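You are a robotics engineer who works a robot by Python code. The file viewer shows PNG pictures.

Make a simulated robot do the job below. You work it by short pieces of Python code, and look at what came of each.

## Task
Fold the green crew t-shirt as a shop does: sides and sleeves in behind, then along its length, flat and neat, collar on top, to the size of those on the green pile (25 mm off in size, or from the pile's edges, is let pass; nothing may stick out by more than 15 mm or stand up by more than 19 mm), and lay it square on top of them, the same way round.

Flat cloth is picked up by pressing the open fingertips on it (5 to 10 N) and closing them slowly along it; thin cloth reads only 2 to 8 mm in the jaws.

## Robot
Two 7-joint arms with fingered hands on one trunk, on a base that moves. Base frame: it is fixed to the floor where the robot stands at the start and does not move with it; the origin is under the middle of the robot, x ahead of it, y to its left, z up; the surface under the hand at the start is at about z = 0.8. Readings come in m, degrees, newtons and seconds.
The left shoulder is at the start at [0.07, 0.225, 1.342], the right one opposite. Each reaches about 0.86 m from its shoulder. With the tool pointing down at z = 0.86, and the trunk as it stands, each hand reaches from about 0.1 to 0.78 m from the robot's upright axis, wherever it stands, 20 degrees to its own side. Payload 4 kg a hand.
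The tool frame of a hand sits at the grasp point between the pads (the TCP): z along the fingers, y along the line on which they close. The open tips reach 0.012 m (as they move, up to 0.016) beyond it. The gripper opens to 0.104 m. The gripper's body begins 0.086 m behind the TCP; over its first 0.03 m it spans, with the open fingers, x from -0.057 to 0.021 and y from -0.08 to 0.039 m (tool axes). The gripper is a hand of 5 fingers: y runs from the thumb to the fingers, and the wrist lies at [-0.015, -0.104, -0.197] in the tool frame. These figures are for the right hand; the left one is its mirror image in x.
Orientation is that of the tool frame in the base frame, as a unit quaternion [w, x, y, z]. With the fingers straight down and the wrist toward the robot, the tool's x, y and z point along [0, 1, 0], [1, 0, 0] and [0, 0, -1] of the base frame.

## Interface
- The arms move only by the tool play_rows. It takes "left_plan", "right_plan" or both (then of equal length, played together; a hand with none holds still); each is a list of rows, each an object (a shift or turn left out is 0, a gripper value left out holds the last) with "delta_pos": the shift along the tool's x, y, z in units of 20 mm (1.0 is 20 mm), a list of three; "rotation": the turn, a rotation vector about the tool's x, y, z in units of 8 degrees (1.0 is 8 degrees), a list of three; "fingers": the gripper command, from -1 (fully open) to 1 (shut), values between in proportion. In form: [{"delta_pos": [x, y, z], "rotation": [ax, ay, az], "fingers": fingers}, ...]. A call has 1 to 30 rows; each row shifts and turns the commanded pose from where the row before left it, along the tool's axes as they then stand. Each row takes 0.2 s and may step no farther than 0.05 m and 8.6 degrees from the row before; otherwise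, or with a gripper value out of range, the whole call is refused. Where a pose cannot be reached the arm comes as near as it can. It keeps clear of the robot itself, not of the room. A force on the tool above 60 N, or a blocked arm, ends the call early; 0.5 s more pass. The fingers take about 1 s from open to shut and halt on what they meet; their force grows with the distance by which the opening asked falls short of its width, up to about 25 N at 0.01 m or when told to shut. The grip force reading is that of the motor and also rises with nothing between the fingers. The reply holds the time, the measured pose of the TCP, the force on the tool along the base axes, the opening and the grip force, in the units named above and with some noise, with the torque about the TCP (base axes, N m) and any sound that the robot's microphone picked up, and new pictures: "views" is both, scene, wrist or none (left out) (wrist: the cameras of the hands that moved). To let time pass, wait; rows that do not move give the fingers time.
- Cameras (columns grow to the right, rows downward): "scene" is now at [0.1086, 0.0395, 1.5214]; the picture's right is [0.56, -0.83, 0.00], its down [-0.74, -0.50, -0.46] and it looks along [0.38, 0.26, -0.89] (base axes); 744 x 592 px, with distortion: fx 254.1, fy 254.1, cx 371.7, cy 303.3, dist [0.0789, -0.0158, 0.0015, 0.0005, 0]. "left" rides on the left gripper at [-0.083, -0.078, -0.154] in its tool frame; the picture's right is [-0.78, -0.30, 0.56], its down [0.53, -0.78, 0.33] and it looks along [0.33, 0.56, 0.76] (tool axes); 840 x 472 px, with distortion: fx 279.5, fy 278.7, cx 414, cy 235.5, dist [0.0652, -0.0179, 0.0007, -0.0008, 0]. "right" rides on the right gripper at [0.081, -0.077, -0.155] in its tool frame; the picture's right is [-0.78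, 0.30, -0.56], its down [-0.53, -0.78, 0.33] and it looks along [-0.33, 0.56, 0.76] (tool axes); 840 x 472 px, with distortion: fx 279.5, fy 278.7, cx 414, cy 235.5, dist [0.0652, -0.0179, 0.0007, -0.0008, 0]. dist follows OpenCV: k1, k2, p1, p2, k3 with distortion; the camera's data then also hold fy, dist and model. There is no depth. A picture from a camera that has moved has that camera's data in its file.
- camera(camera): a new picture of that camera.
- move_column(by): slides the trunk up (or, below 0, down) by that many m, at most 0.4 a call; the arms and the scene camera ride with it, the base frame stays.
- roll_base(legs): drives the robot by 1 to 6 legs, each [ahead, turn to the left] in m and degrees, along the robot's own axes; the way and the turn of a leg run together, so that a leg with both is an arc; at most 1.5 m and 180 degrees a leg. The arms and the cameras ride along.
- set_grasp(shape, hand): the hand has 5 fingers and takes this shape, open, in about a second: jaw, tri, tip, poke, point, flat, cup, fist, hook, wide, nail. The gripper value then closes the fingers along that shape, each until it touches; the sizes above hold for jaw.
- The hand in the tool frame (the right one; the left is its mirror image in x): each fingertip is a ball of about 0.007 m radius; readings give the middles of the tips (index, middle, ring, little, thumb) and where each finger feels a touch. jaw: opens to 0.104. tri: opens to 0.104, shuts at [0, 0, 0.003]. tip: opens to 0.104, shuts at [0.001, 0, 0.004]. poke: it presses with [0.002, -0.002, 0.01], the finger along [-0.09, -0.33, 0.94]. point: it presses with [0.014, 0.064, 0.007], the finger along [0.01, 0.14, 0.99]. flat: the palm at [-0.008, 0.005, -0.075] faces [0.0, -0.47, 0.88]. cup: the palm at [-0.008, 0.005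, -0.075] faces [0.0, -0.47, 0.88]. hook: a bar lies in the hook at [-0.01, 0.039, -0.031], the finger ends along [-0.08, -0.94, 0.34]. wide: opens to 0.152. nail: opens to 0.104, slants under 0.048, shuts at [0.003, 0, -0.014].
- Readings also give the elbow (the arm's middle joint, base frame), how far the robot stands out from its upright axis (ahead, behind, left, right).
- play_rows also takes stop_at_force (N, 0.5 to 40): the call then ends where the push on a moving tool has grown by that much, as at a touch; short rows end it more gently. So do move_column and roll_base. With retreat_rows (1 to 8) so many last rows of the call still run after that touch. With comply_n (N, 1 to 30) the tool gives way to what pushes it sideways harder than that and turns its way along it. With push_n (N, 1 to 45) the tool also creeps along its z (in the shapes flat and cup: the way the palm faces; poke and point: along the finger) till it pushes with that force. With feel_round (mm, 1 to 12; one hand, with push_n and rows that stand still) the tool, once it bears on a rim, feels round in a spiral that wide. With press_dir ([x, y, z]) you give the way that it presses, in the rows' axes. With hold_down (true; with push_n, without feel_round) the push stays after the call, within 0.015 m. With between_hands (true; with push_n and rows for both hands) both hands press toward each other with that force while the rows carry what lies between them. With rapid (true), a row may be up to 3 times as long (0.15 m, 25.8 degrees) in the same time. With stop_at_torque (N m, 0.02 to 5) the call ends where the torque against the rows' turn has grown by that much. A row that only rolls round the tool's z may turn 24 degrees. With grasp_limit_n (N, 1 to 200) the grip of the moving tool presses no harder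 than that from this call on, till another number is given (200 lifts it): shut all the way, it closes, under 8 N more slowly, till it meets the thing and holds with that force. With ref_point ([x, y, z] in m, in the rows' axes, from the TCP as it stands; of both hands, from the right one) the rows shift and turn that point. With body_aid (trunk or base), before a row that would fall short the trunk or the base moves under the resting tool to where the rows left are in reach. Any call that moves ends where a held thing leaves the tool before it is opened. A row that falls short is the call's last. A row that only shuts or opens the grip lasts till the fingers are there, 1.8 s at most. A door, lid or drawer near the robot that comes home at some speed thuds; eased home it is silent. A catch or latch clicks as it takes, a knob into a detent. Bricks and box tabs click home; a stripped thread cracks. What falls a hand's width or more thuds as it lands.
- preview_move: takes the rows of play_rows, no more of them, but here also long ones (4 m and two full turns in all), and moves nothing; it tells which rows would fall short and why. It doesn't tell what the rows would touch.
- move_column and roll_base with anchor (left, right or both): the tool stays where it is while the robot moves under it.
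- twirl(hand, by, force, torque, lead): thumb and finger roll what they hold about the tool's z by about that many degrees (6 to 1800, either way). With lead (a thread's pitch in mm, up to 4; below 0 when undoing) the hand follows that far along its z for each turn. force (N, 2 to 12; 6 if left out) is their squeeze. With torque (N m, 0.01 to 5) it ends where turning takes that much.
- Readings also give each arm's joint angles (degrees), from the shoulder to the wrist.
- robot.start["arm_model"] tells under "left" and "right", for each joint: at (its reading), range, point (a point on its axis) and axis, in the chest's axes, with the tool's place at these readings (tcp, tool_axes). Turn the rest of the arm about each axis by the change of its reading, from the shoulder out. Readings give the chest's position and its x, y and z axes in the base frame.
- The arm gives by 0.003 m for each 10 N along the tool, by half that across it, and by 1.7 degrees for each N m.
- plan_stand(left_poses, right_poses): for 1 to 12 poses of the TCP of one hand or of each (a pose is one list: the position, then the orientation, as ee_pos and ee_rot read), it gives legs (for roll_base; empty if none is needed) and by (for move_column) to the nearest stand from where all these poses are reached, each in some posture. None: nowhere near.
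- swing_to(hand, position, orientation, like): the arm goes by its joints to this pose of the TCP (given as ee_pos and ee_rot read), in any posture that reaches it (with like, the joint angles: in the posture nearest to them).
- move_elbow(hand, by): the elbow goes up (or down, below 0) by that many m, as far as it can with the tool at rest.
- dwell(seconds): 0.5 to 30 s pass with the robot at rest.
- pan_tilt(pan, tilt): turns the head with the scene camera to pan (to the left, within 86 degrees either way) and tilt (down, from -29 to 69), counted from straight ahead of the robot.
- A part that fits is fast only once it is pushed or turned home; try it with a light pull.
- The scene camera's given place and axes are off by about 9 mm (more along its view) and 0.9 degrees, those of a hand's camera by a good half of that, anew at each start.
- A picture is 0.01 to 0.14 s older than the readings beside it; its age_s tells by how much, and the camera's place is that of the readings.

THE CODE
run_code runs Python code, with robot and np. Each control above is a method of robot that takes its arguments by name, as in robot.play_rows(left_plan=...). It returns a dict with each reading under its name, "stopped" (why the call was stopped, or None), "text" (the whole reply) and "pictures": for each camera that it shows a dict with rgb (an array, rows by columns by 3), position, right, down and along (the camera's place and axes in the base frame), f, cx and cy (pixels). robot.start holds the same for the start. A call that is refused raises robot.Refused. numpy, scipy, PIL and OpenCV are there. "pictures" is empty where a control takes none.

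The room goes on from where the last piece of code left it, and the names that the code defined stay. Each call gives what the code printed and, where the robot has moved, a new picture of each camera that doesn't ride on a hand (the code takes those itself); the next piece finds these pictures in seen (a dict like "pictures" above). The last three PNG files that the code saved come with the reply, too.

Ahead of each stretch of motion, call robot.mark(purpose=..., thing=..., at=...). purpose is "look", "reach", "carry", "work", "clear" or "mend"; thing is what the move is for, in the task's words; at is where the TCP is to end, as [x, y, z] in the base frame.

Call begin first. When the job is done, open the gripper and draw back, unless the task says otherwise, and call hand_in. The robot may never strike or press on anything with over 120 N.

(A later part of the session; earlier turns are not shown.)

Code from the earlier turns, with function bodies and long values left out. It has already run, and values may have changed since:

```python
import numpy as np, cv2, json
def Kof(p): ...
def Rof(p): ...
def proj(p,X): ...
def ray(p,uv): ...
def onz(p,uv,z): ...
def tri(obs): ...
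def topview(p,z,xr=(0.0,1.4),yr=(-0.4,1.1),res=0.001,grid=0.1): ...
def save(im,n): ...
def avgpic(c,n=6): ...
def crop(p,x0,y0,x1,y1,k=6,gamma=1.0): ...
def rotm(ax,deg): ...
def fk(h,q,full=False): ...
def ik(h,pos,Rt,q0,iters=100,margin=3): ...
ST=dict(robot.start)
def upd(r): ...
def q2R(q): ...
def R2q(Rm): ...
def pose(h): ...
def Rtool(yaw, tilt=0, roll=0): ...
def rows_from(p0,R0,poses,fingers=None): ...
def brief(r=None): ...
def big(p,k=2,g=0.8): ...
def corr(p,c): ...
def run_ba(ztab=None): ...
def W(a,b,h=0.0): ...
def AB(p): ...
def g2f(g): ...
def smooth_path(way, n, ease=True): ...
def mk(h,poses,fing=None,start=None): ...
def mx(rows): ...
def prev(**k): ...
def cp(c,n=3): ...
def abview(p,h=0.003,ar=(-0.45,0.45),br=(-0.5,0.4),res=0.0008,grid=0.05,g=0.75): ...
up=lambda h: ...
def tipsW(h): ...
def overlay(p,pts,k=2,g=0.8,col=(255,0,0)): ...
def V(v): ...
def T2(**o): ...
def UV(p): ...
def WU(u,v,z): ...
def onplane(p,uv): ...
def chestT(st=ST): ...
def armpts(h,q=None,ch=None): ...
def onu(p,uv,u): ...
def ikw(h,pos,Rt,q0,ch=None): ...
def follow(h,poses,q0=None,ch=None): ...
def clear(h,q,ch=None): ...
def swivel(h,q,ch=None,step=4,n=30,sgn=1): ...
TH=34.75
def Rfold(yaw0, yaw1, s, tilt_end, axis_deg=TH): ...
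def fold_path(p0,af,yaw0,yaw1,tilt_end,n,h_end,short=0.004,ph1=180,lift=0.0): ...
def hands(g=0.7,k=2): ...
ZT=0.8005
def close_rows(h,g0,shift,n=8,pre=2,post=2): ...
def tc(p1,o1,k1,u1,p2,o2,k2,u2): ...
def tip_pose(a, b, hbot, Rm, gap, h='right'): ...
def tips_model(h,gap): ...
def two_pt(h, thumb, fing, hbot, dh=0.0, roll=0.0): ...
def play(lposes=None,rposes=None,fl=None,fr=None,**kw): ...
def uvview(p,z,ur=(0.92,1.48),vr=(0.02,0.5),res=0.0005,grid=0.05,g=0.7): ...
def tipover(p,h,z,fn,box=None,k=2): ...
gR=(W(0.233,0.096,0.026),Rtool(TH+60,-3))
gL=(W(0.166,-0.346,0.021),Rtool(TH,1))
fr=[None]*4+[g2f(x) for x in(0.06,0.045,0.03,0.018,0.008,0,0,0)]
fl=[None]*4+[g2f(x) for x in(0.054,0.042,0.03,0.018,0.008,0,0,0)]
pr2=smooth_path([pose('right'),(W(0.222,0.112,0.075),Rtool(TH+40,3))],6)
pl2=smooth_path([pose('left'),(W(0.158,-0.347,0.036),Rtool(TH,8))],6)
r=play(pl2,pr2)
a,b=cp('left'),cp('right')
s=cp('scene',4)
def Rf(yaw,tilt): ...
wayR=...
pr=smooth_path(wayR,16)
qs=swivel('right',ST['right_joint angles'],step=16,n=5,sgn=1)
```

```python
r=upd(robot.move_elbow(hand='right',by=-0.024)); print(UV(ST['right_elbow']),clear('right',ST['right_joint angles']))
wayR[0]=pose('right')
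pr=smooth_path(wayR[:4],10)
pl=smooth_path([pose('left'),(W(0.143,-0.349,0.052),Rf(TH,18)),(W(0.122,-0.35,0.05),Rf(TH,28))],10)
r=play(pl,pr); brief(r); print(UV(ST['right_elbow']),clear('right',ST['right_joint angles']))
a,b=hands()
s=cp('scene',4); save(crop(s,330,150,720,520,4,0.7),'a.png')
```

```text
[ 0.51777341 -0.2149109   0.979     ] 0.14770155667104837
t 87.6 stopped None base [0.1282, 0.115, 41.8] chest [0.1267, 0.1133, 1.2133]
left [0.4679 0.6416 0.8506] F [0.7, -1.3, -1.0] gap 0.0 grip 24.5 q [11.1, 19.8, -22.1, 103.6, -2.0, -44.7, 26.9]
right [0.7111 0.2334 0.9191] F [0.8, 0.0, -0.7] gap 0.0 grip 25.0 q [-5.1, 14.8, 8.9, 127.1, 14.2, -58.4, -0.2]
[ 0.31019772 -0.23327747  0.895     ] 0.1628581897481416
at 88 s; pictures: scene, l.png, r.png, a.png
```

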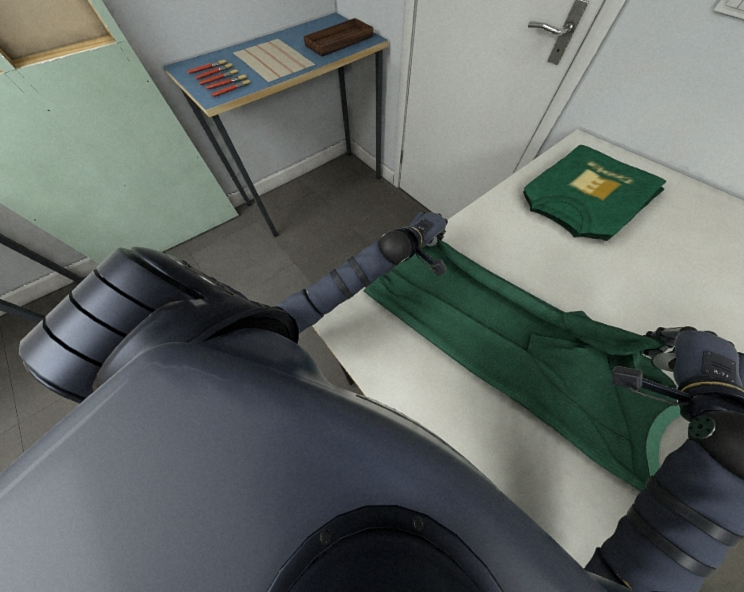

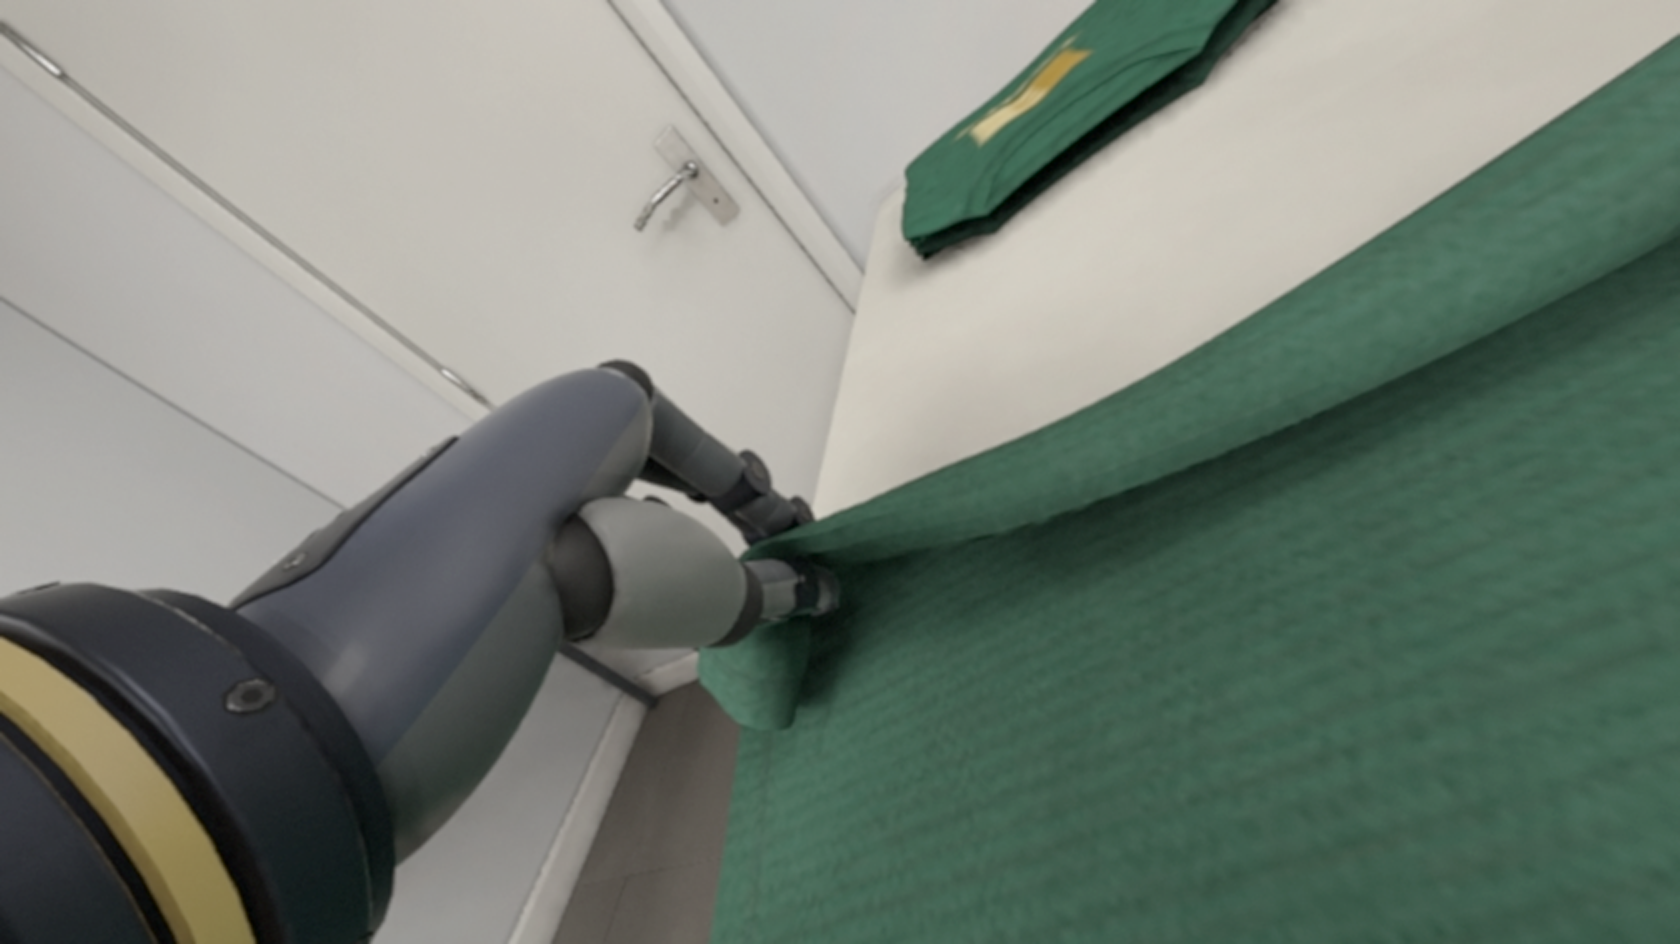

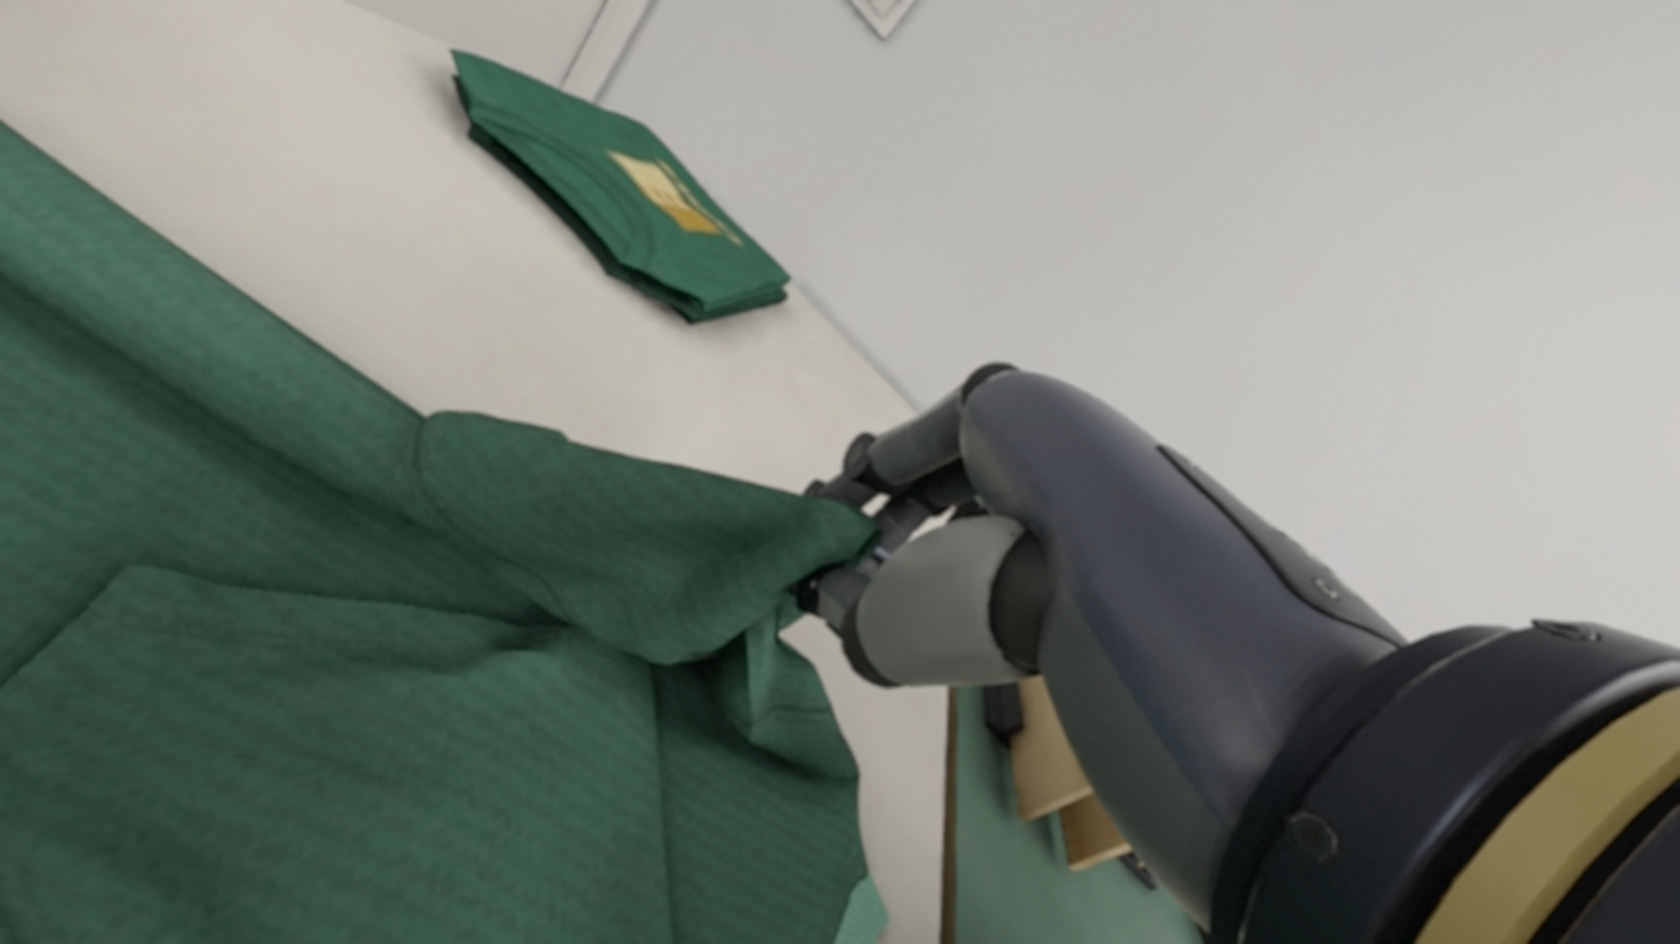

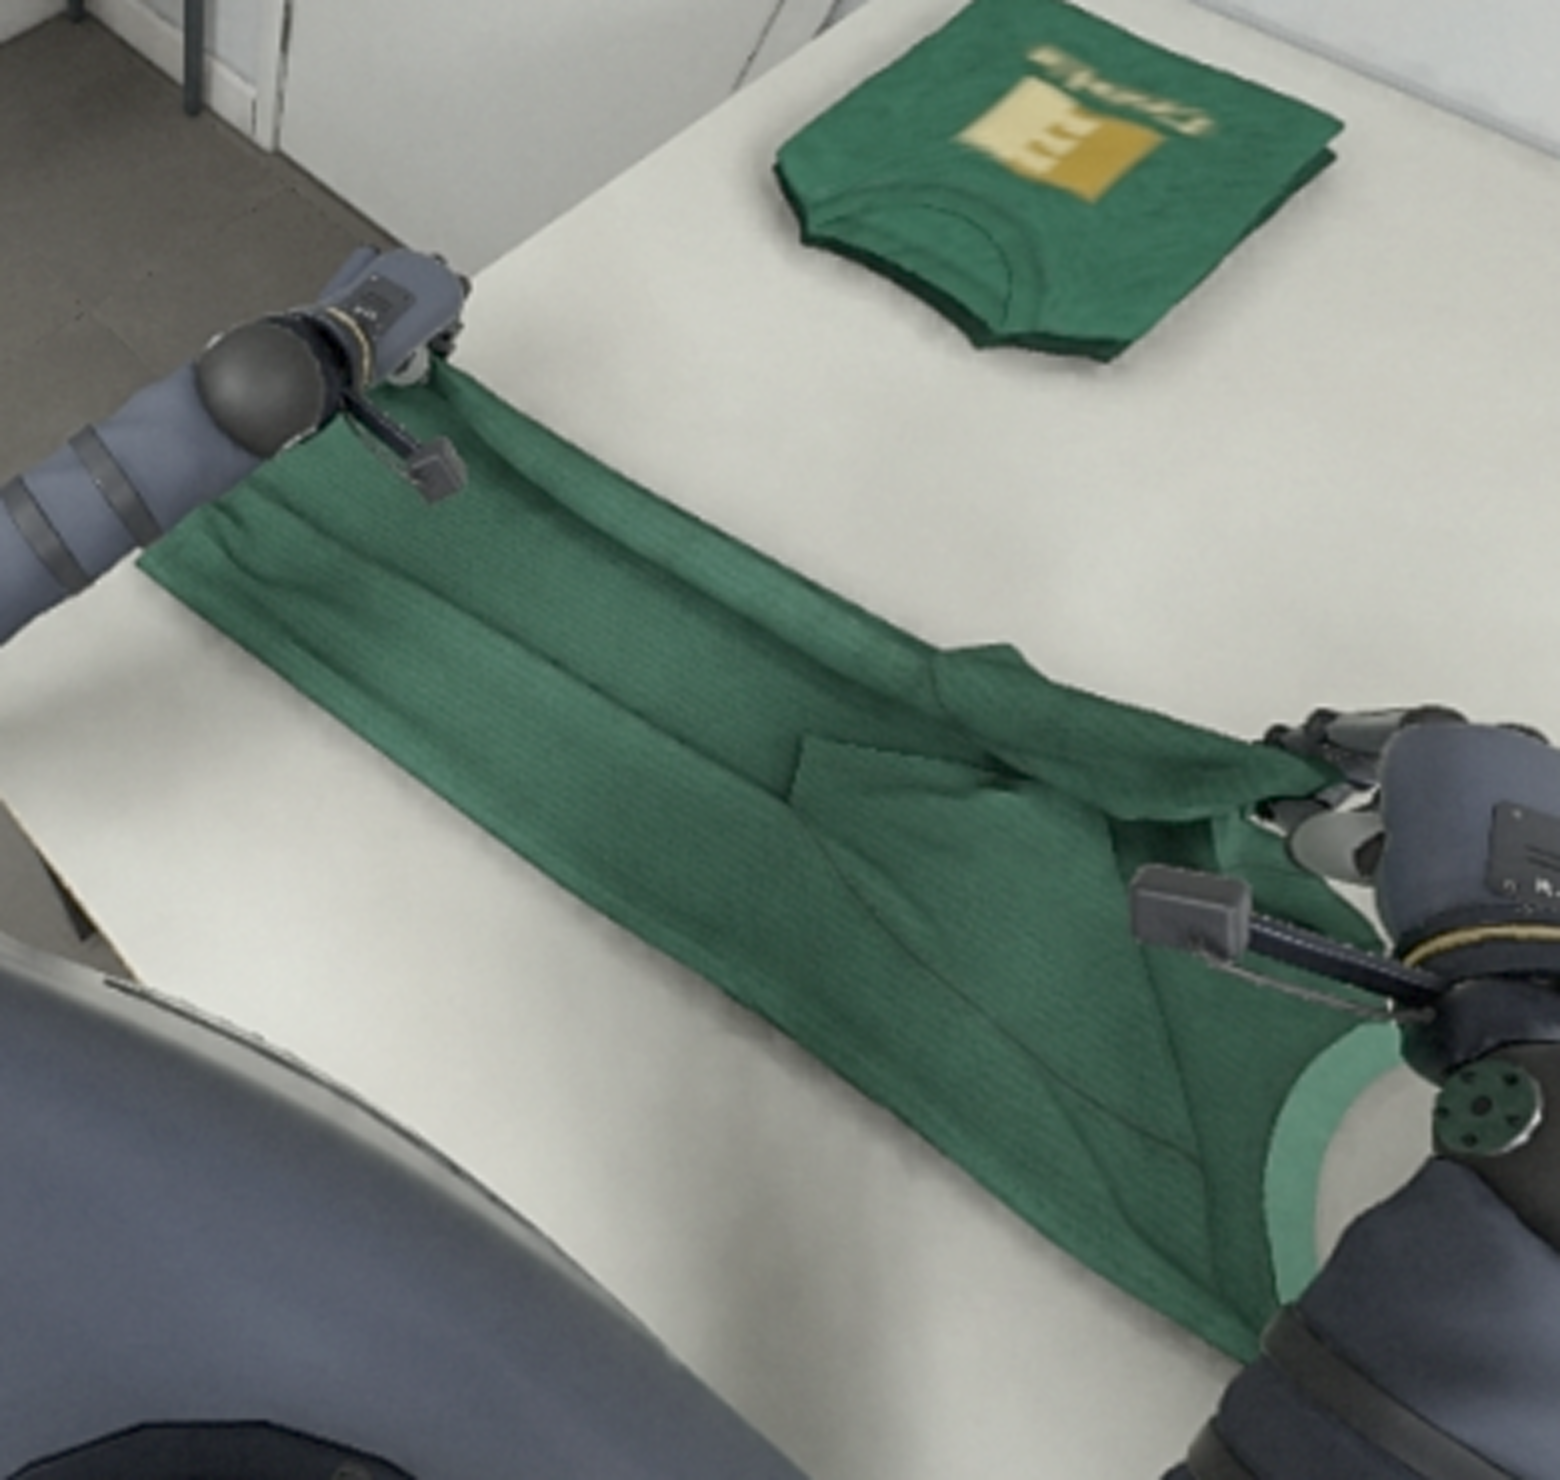

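```python
for nm,us,ur in(('pit',(930,650),(425,417)),('low',(1030,668),(566,436)),('belly',(1150,822),(665,663)),('peak',(1335,778),(875,525))):
    print(nm,*tc(s,(330,150),4,us,b,(0,0),2,ur))
print(np.round(AB(onz(b,[(858/2,775/2),(860/2,880/2)],ZT+0.005)),3))
save(crop(b,190,190,470,472,5,0.55),'r.png'); save(abview(s,0.006),'a.png')
```

```text
pit [ 0.1137 -0.0065  0.0572] [[-0.5, 0.4], [1.8, -1.1]]
low [0.118  0.0304 0.0806] [[0.4, -0.1], [-1.0, 0.4]]
belly [0.0632 0.0993 0.0837] [[-1.2, 0.6], [3.0, -2.8]]
peak [0.0779 0.1147 0.153 ] [[-0.3, -0.1], [0.6, 0.4]]
[[0.141 0.247 0.005]
 [0.094 0.252 0.005]]
at 88 s; pictures: r.png, a.png
```

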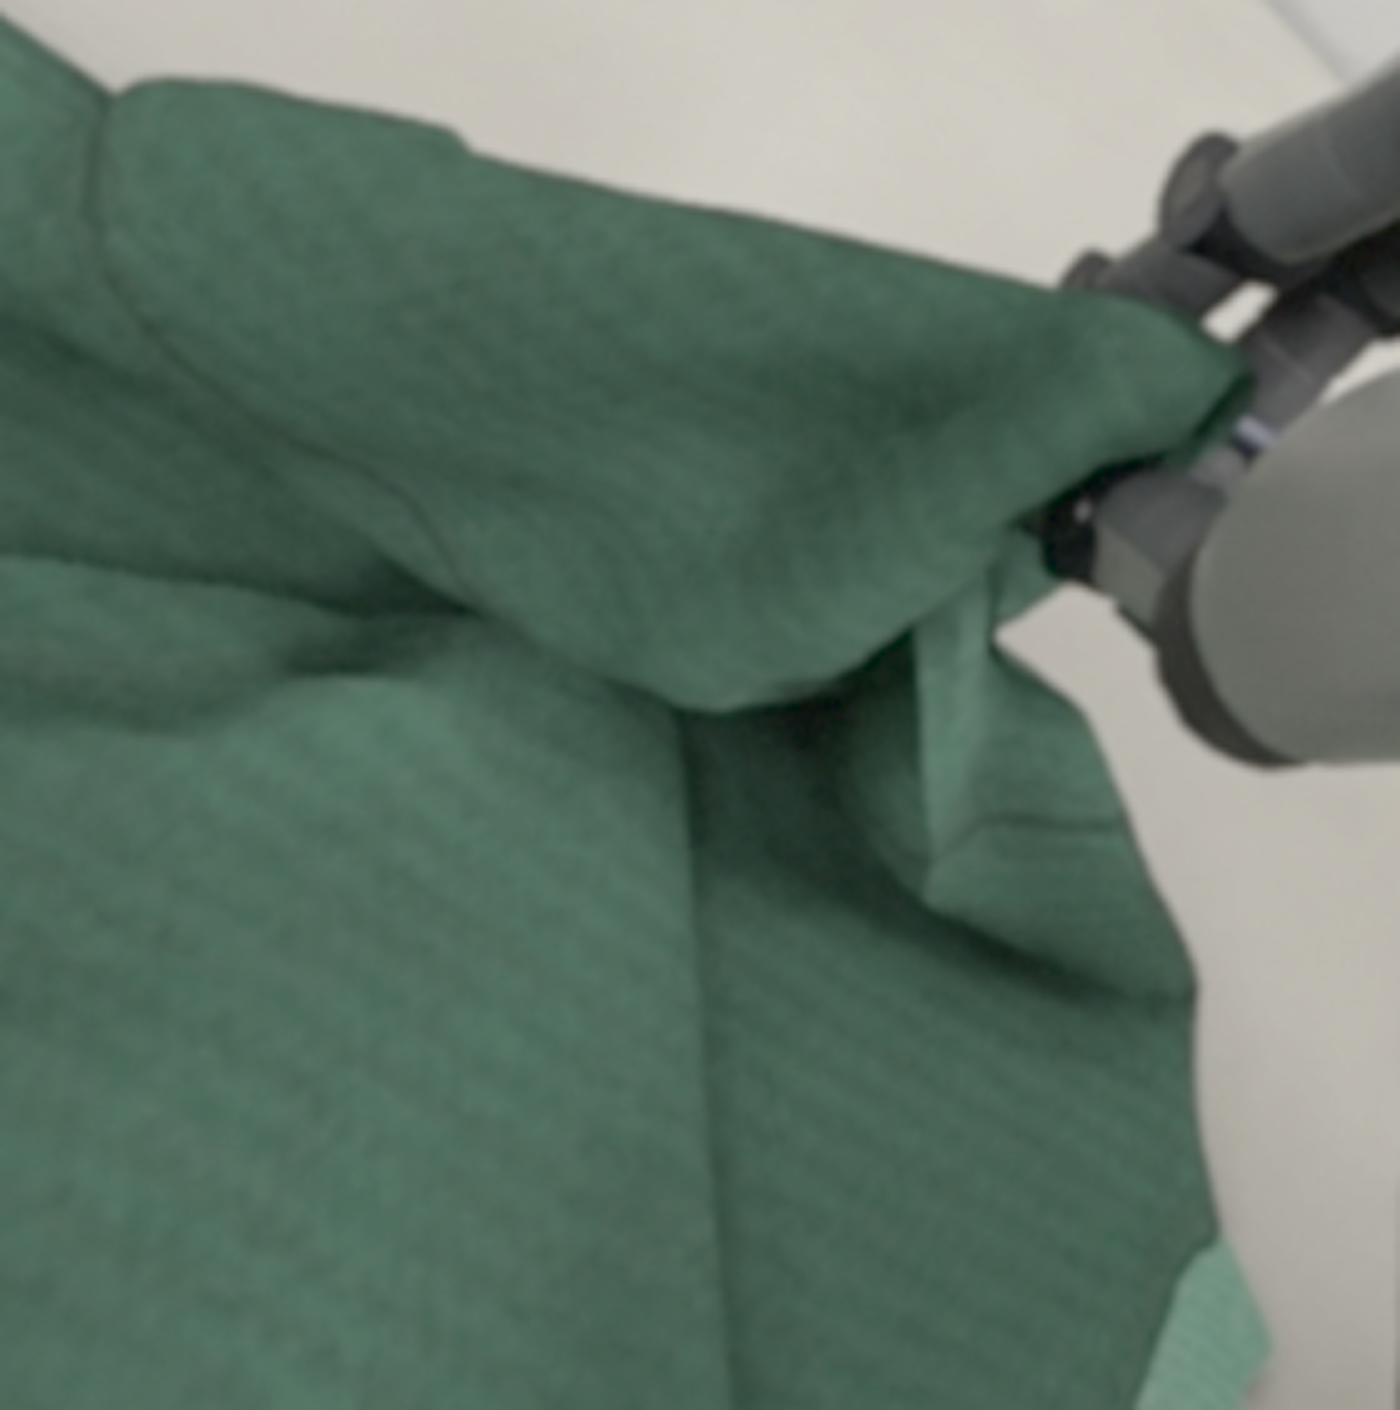

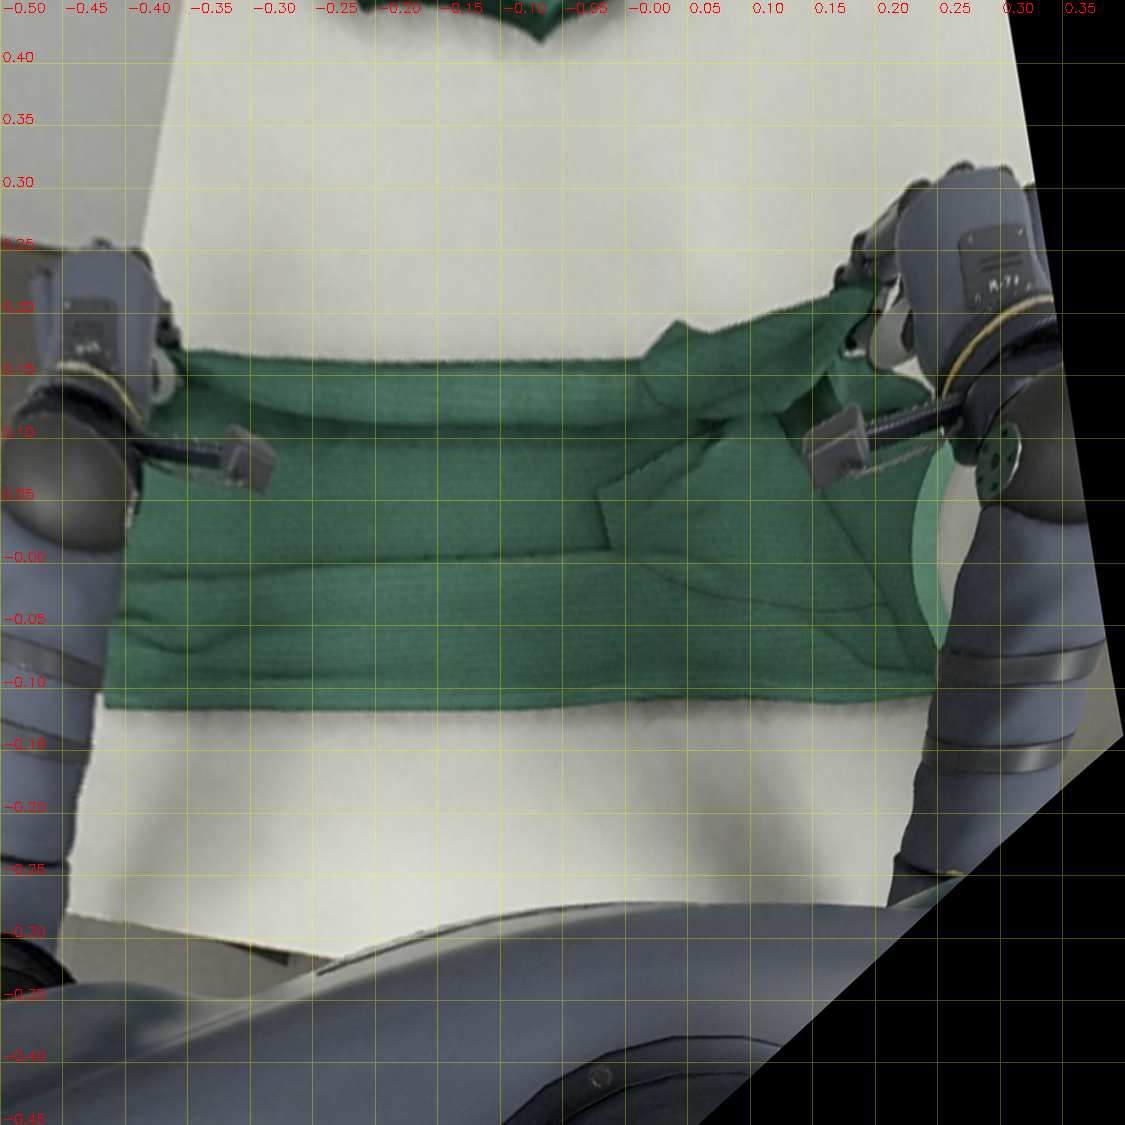

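```python
pr=smooth_path([pose('right'),(W(0.068,0.130,0.140),Rf(TH+8,31)),(W(0.035,0.132,0.128),Rf(TH+8,36))],6)
pl=smooth_path([pose('left'),(W(0.108,-0.353,0.053),Rf(TH,36))],6)
r=play(pl,pr); brief(r); print(UV(ST['right_elbow']),clear('right',ST['right_joint angles']))
a,b=hands()
s=cp('scene',4); save(crop(s,330,150,720,520,4,0.7),'a.png')
```

```text
t 90.0 stopped None base [0.1282, 0.115, 41.8] chest [0.1268, 0.1133, 1.2127]
left [0.4551 0.636  0.8529] F [0.7, -2.0, -0.8] gap 0.0 grip 25.2 q [4.1, 18.9, -19.0, 105.7, -8.8, -33.4, 29.0]
right [0.6728 0.1967 0.9276] F [0.0, 0.3, 0.8] gap 0.0 grip 25.0 q [-20.4, 13.1, 12.5, 135.7, 13.8, -43.9, -0.8]
[ 0.22738051 -0.24956583  0.906     ] 0.1640510996529101
at 90 s; pictures: scene, l.png, r.png, a.png
```

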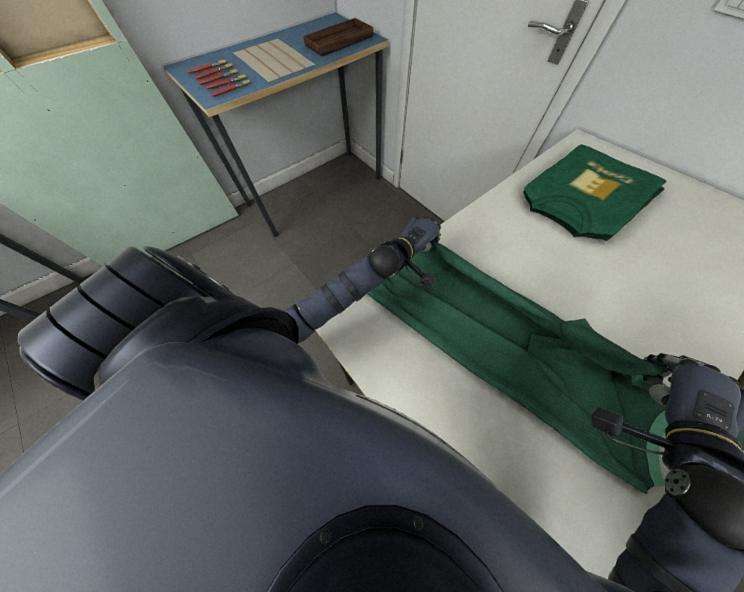

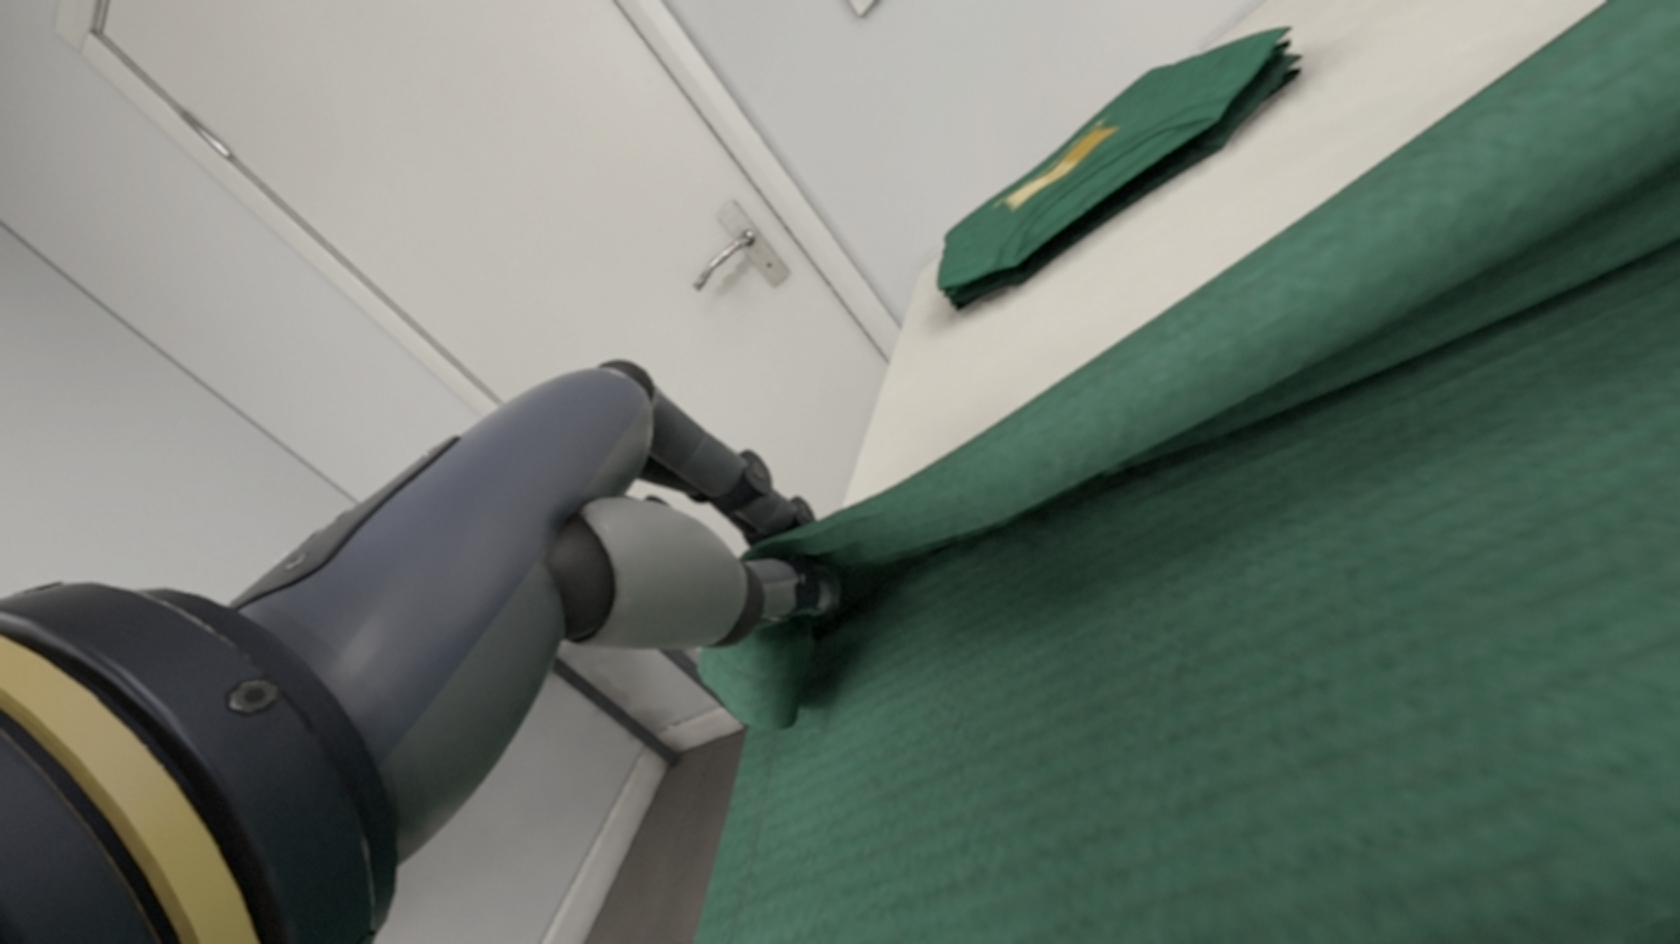

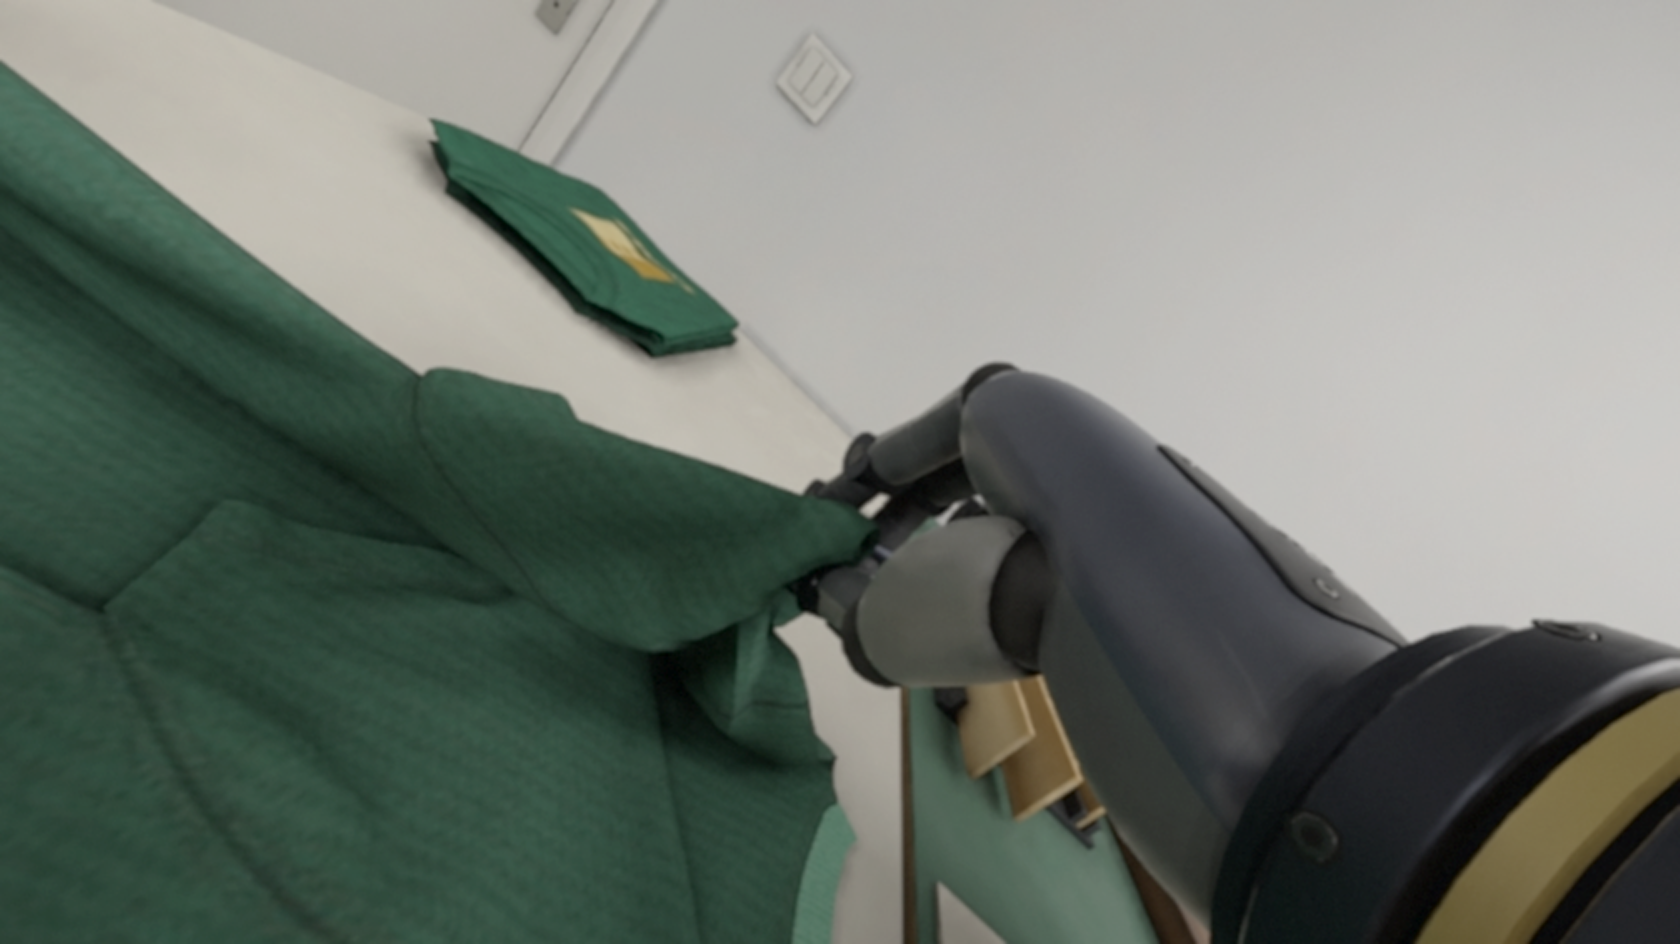

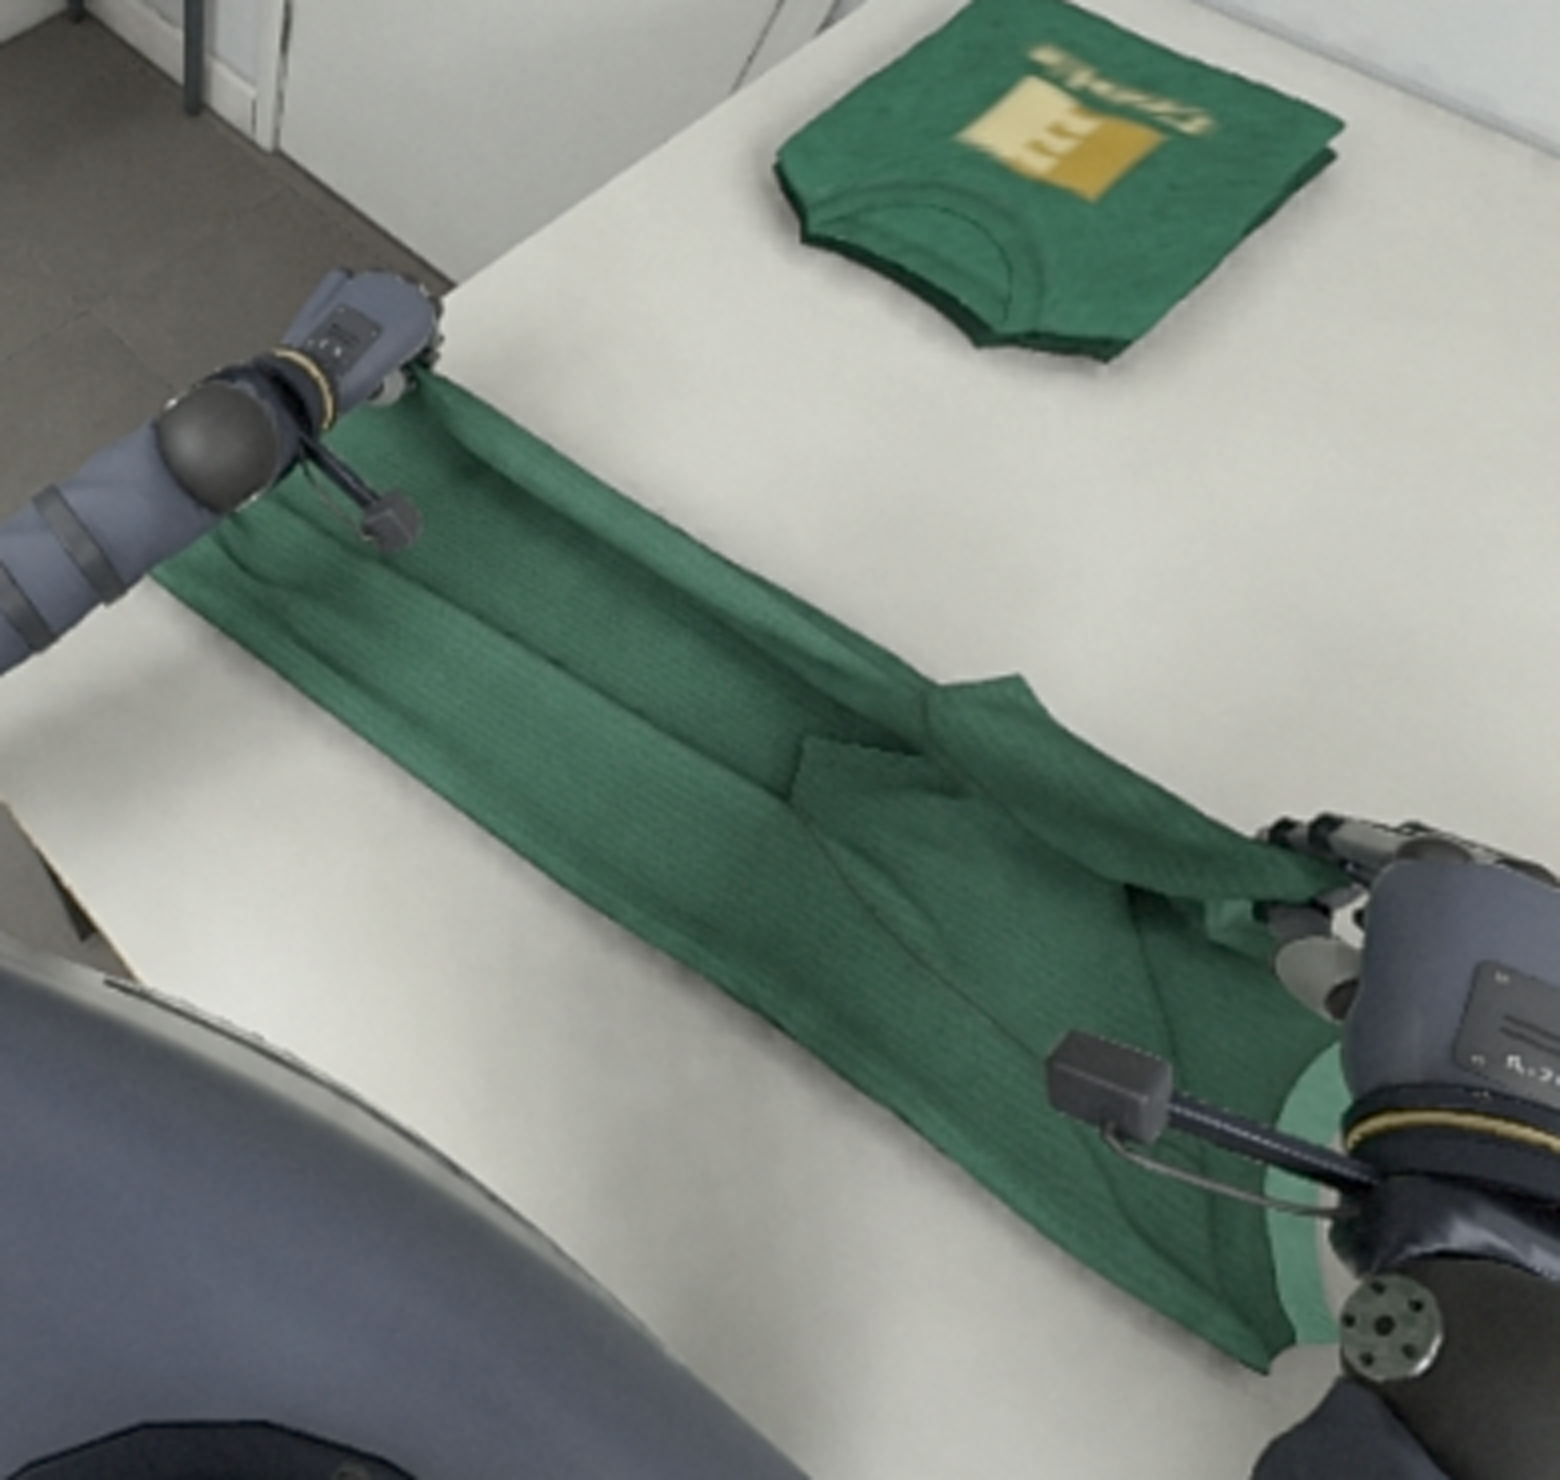

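```python
print(np.round(AB(onz(b,[(833/2,762/2),(835/2,805/2)],ZT+0.006)),3))
print(*tc(s,(330,150),4,(930,688),b,(0,0),2,(420,376)))
pr=smooth_path([pose('right'),(W(0.008,0.132,0.092),Rf(TH+8,42)),(W(-0.004,0.130,0.052),Rf(TH+8,46))],7)
pl=smooth_path([pose('left'),(W(0.090,-0.354,0.038),Rf(TH,46))],7)
for h,p in(('left',pl),('right',pr)):
    res=follow(h,p); print(h,[np.round(UV(armpts(h,res[-1][0])[i]),3) for i in(3,5)],np.round(res[-1][0]))
r=play(pl,pr); brief(r); print(UV(ST['right_elbow']),clear('right',ST['right_joint angles']))
a,b=hands()
s=cp('scene',4); save(abview(s,0.015),'a.png')
```

```text
[[0.121 0.254 0.006]
 [0.095 0.255 0.006]]
[ 0.0696 -0.0047  0.0824] [[-0.7, 0.2], [2.3, -0.4]]
left [array([0.141, 0.345, 0.889]), array([0.451, 0.359, 0.9  ])] [ -5.  12. -12. 103. -20. -15.  31.]
right [array([ 0.146, -0.25 ,  0.935]), array([ 0.448, -0.177,  0.917])] [-35.   9.   9. 124.  13.  -7.  -6.]
t 91.9 stopped None base [0.1282, 0.115, 41.8] chest [0.1267, 0.1132, 1.2127]
left [0.4395 0.6269 0.8388] F [0.5, -0.3, 0.1] gap 0.0 grip 24.3 q [-4.7, 12.0, -12.3, 103.2, -19.9, -15.0, 30.5]
right [0.6377 0.1756 0.8524] F [0.5, 0.1, 1.4] gap 0.0 grip 25.4 q [-35.4, 9.8, 8.7, 124.1, 8.2, -6.5, -1.0]
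[ 0.14605335 -0.25329315  0.937     ] 0.19079354321862715
at 92 s; pictures: scene, l.png, r.png, a.png
```

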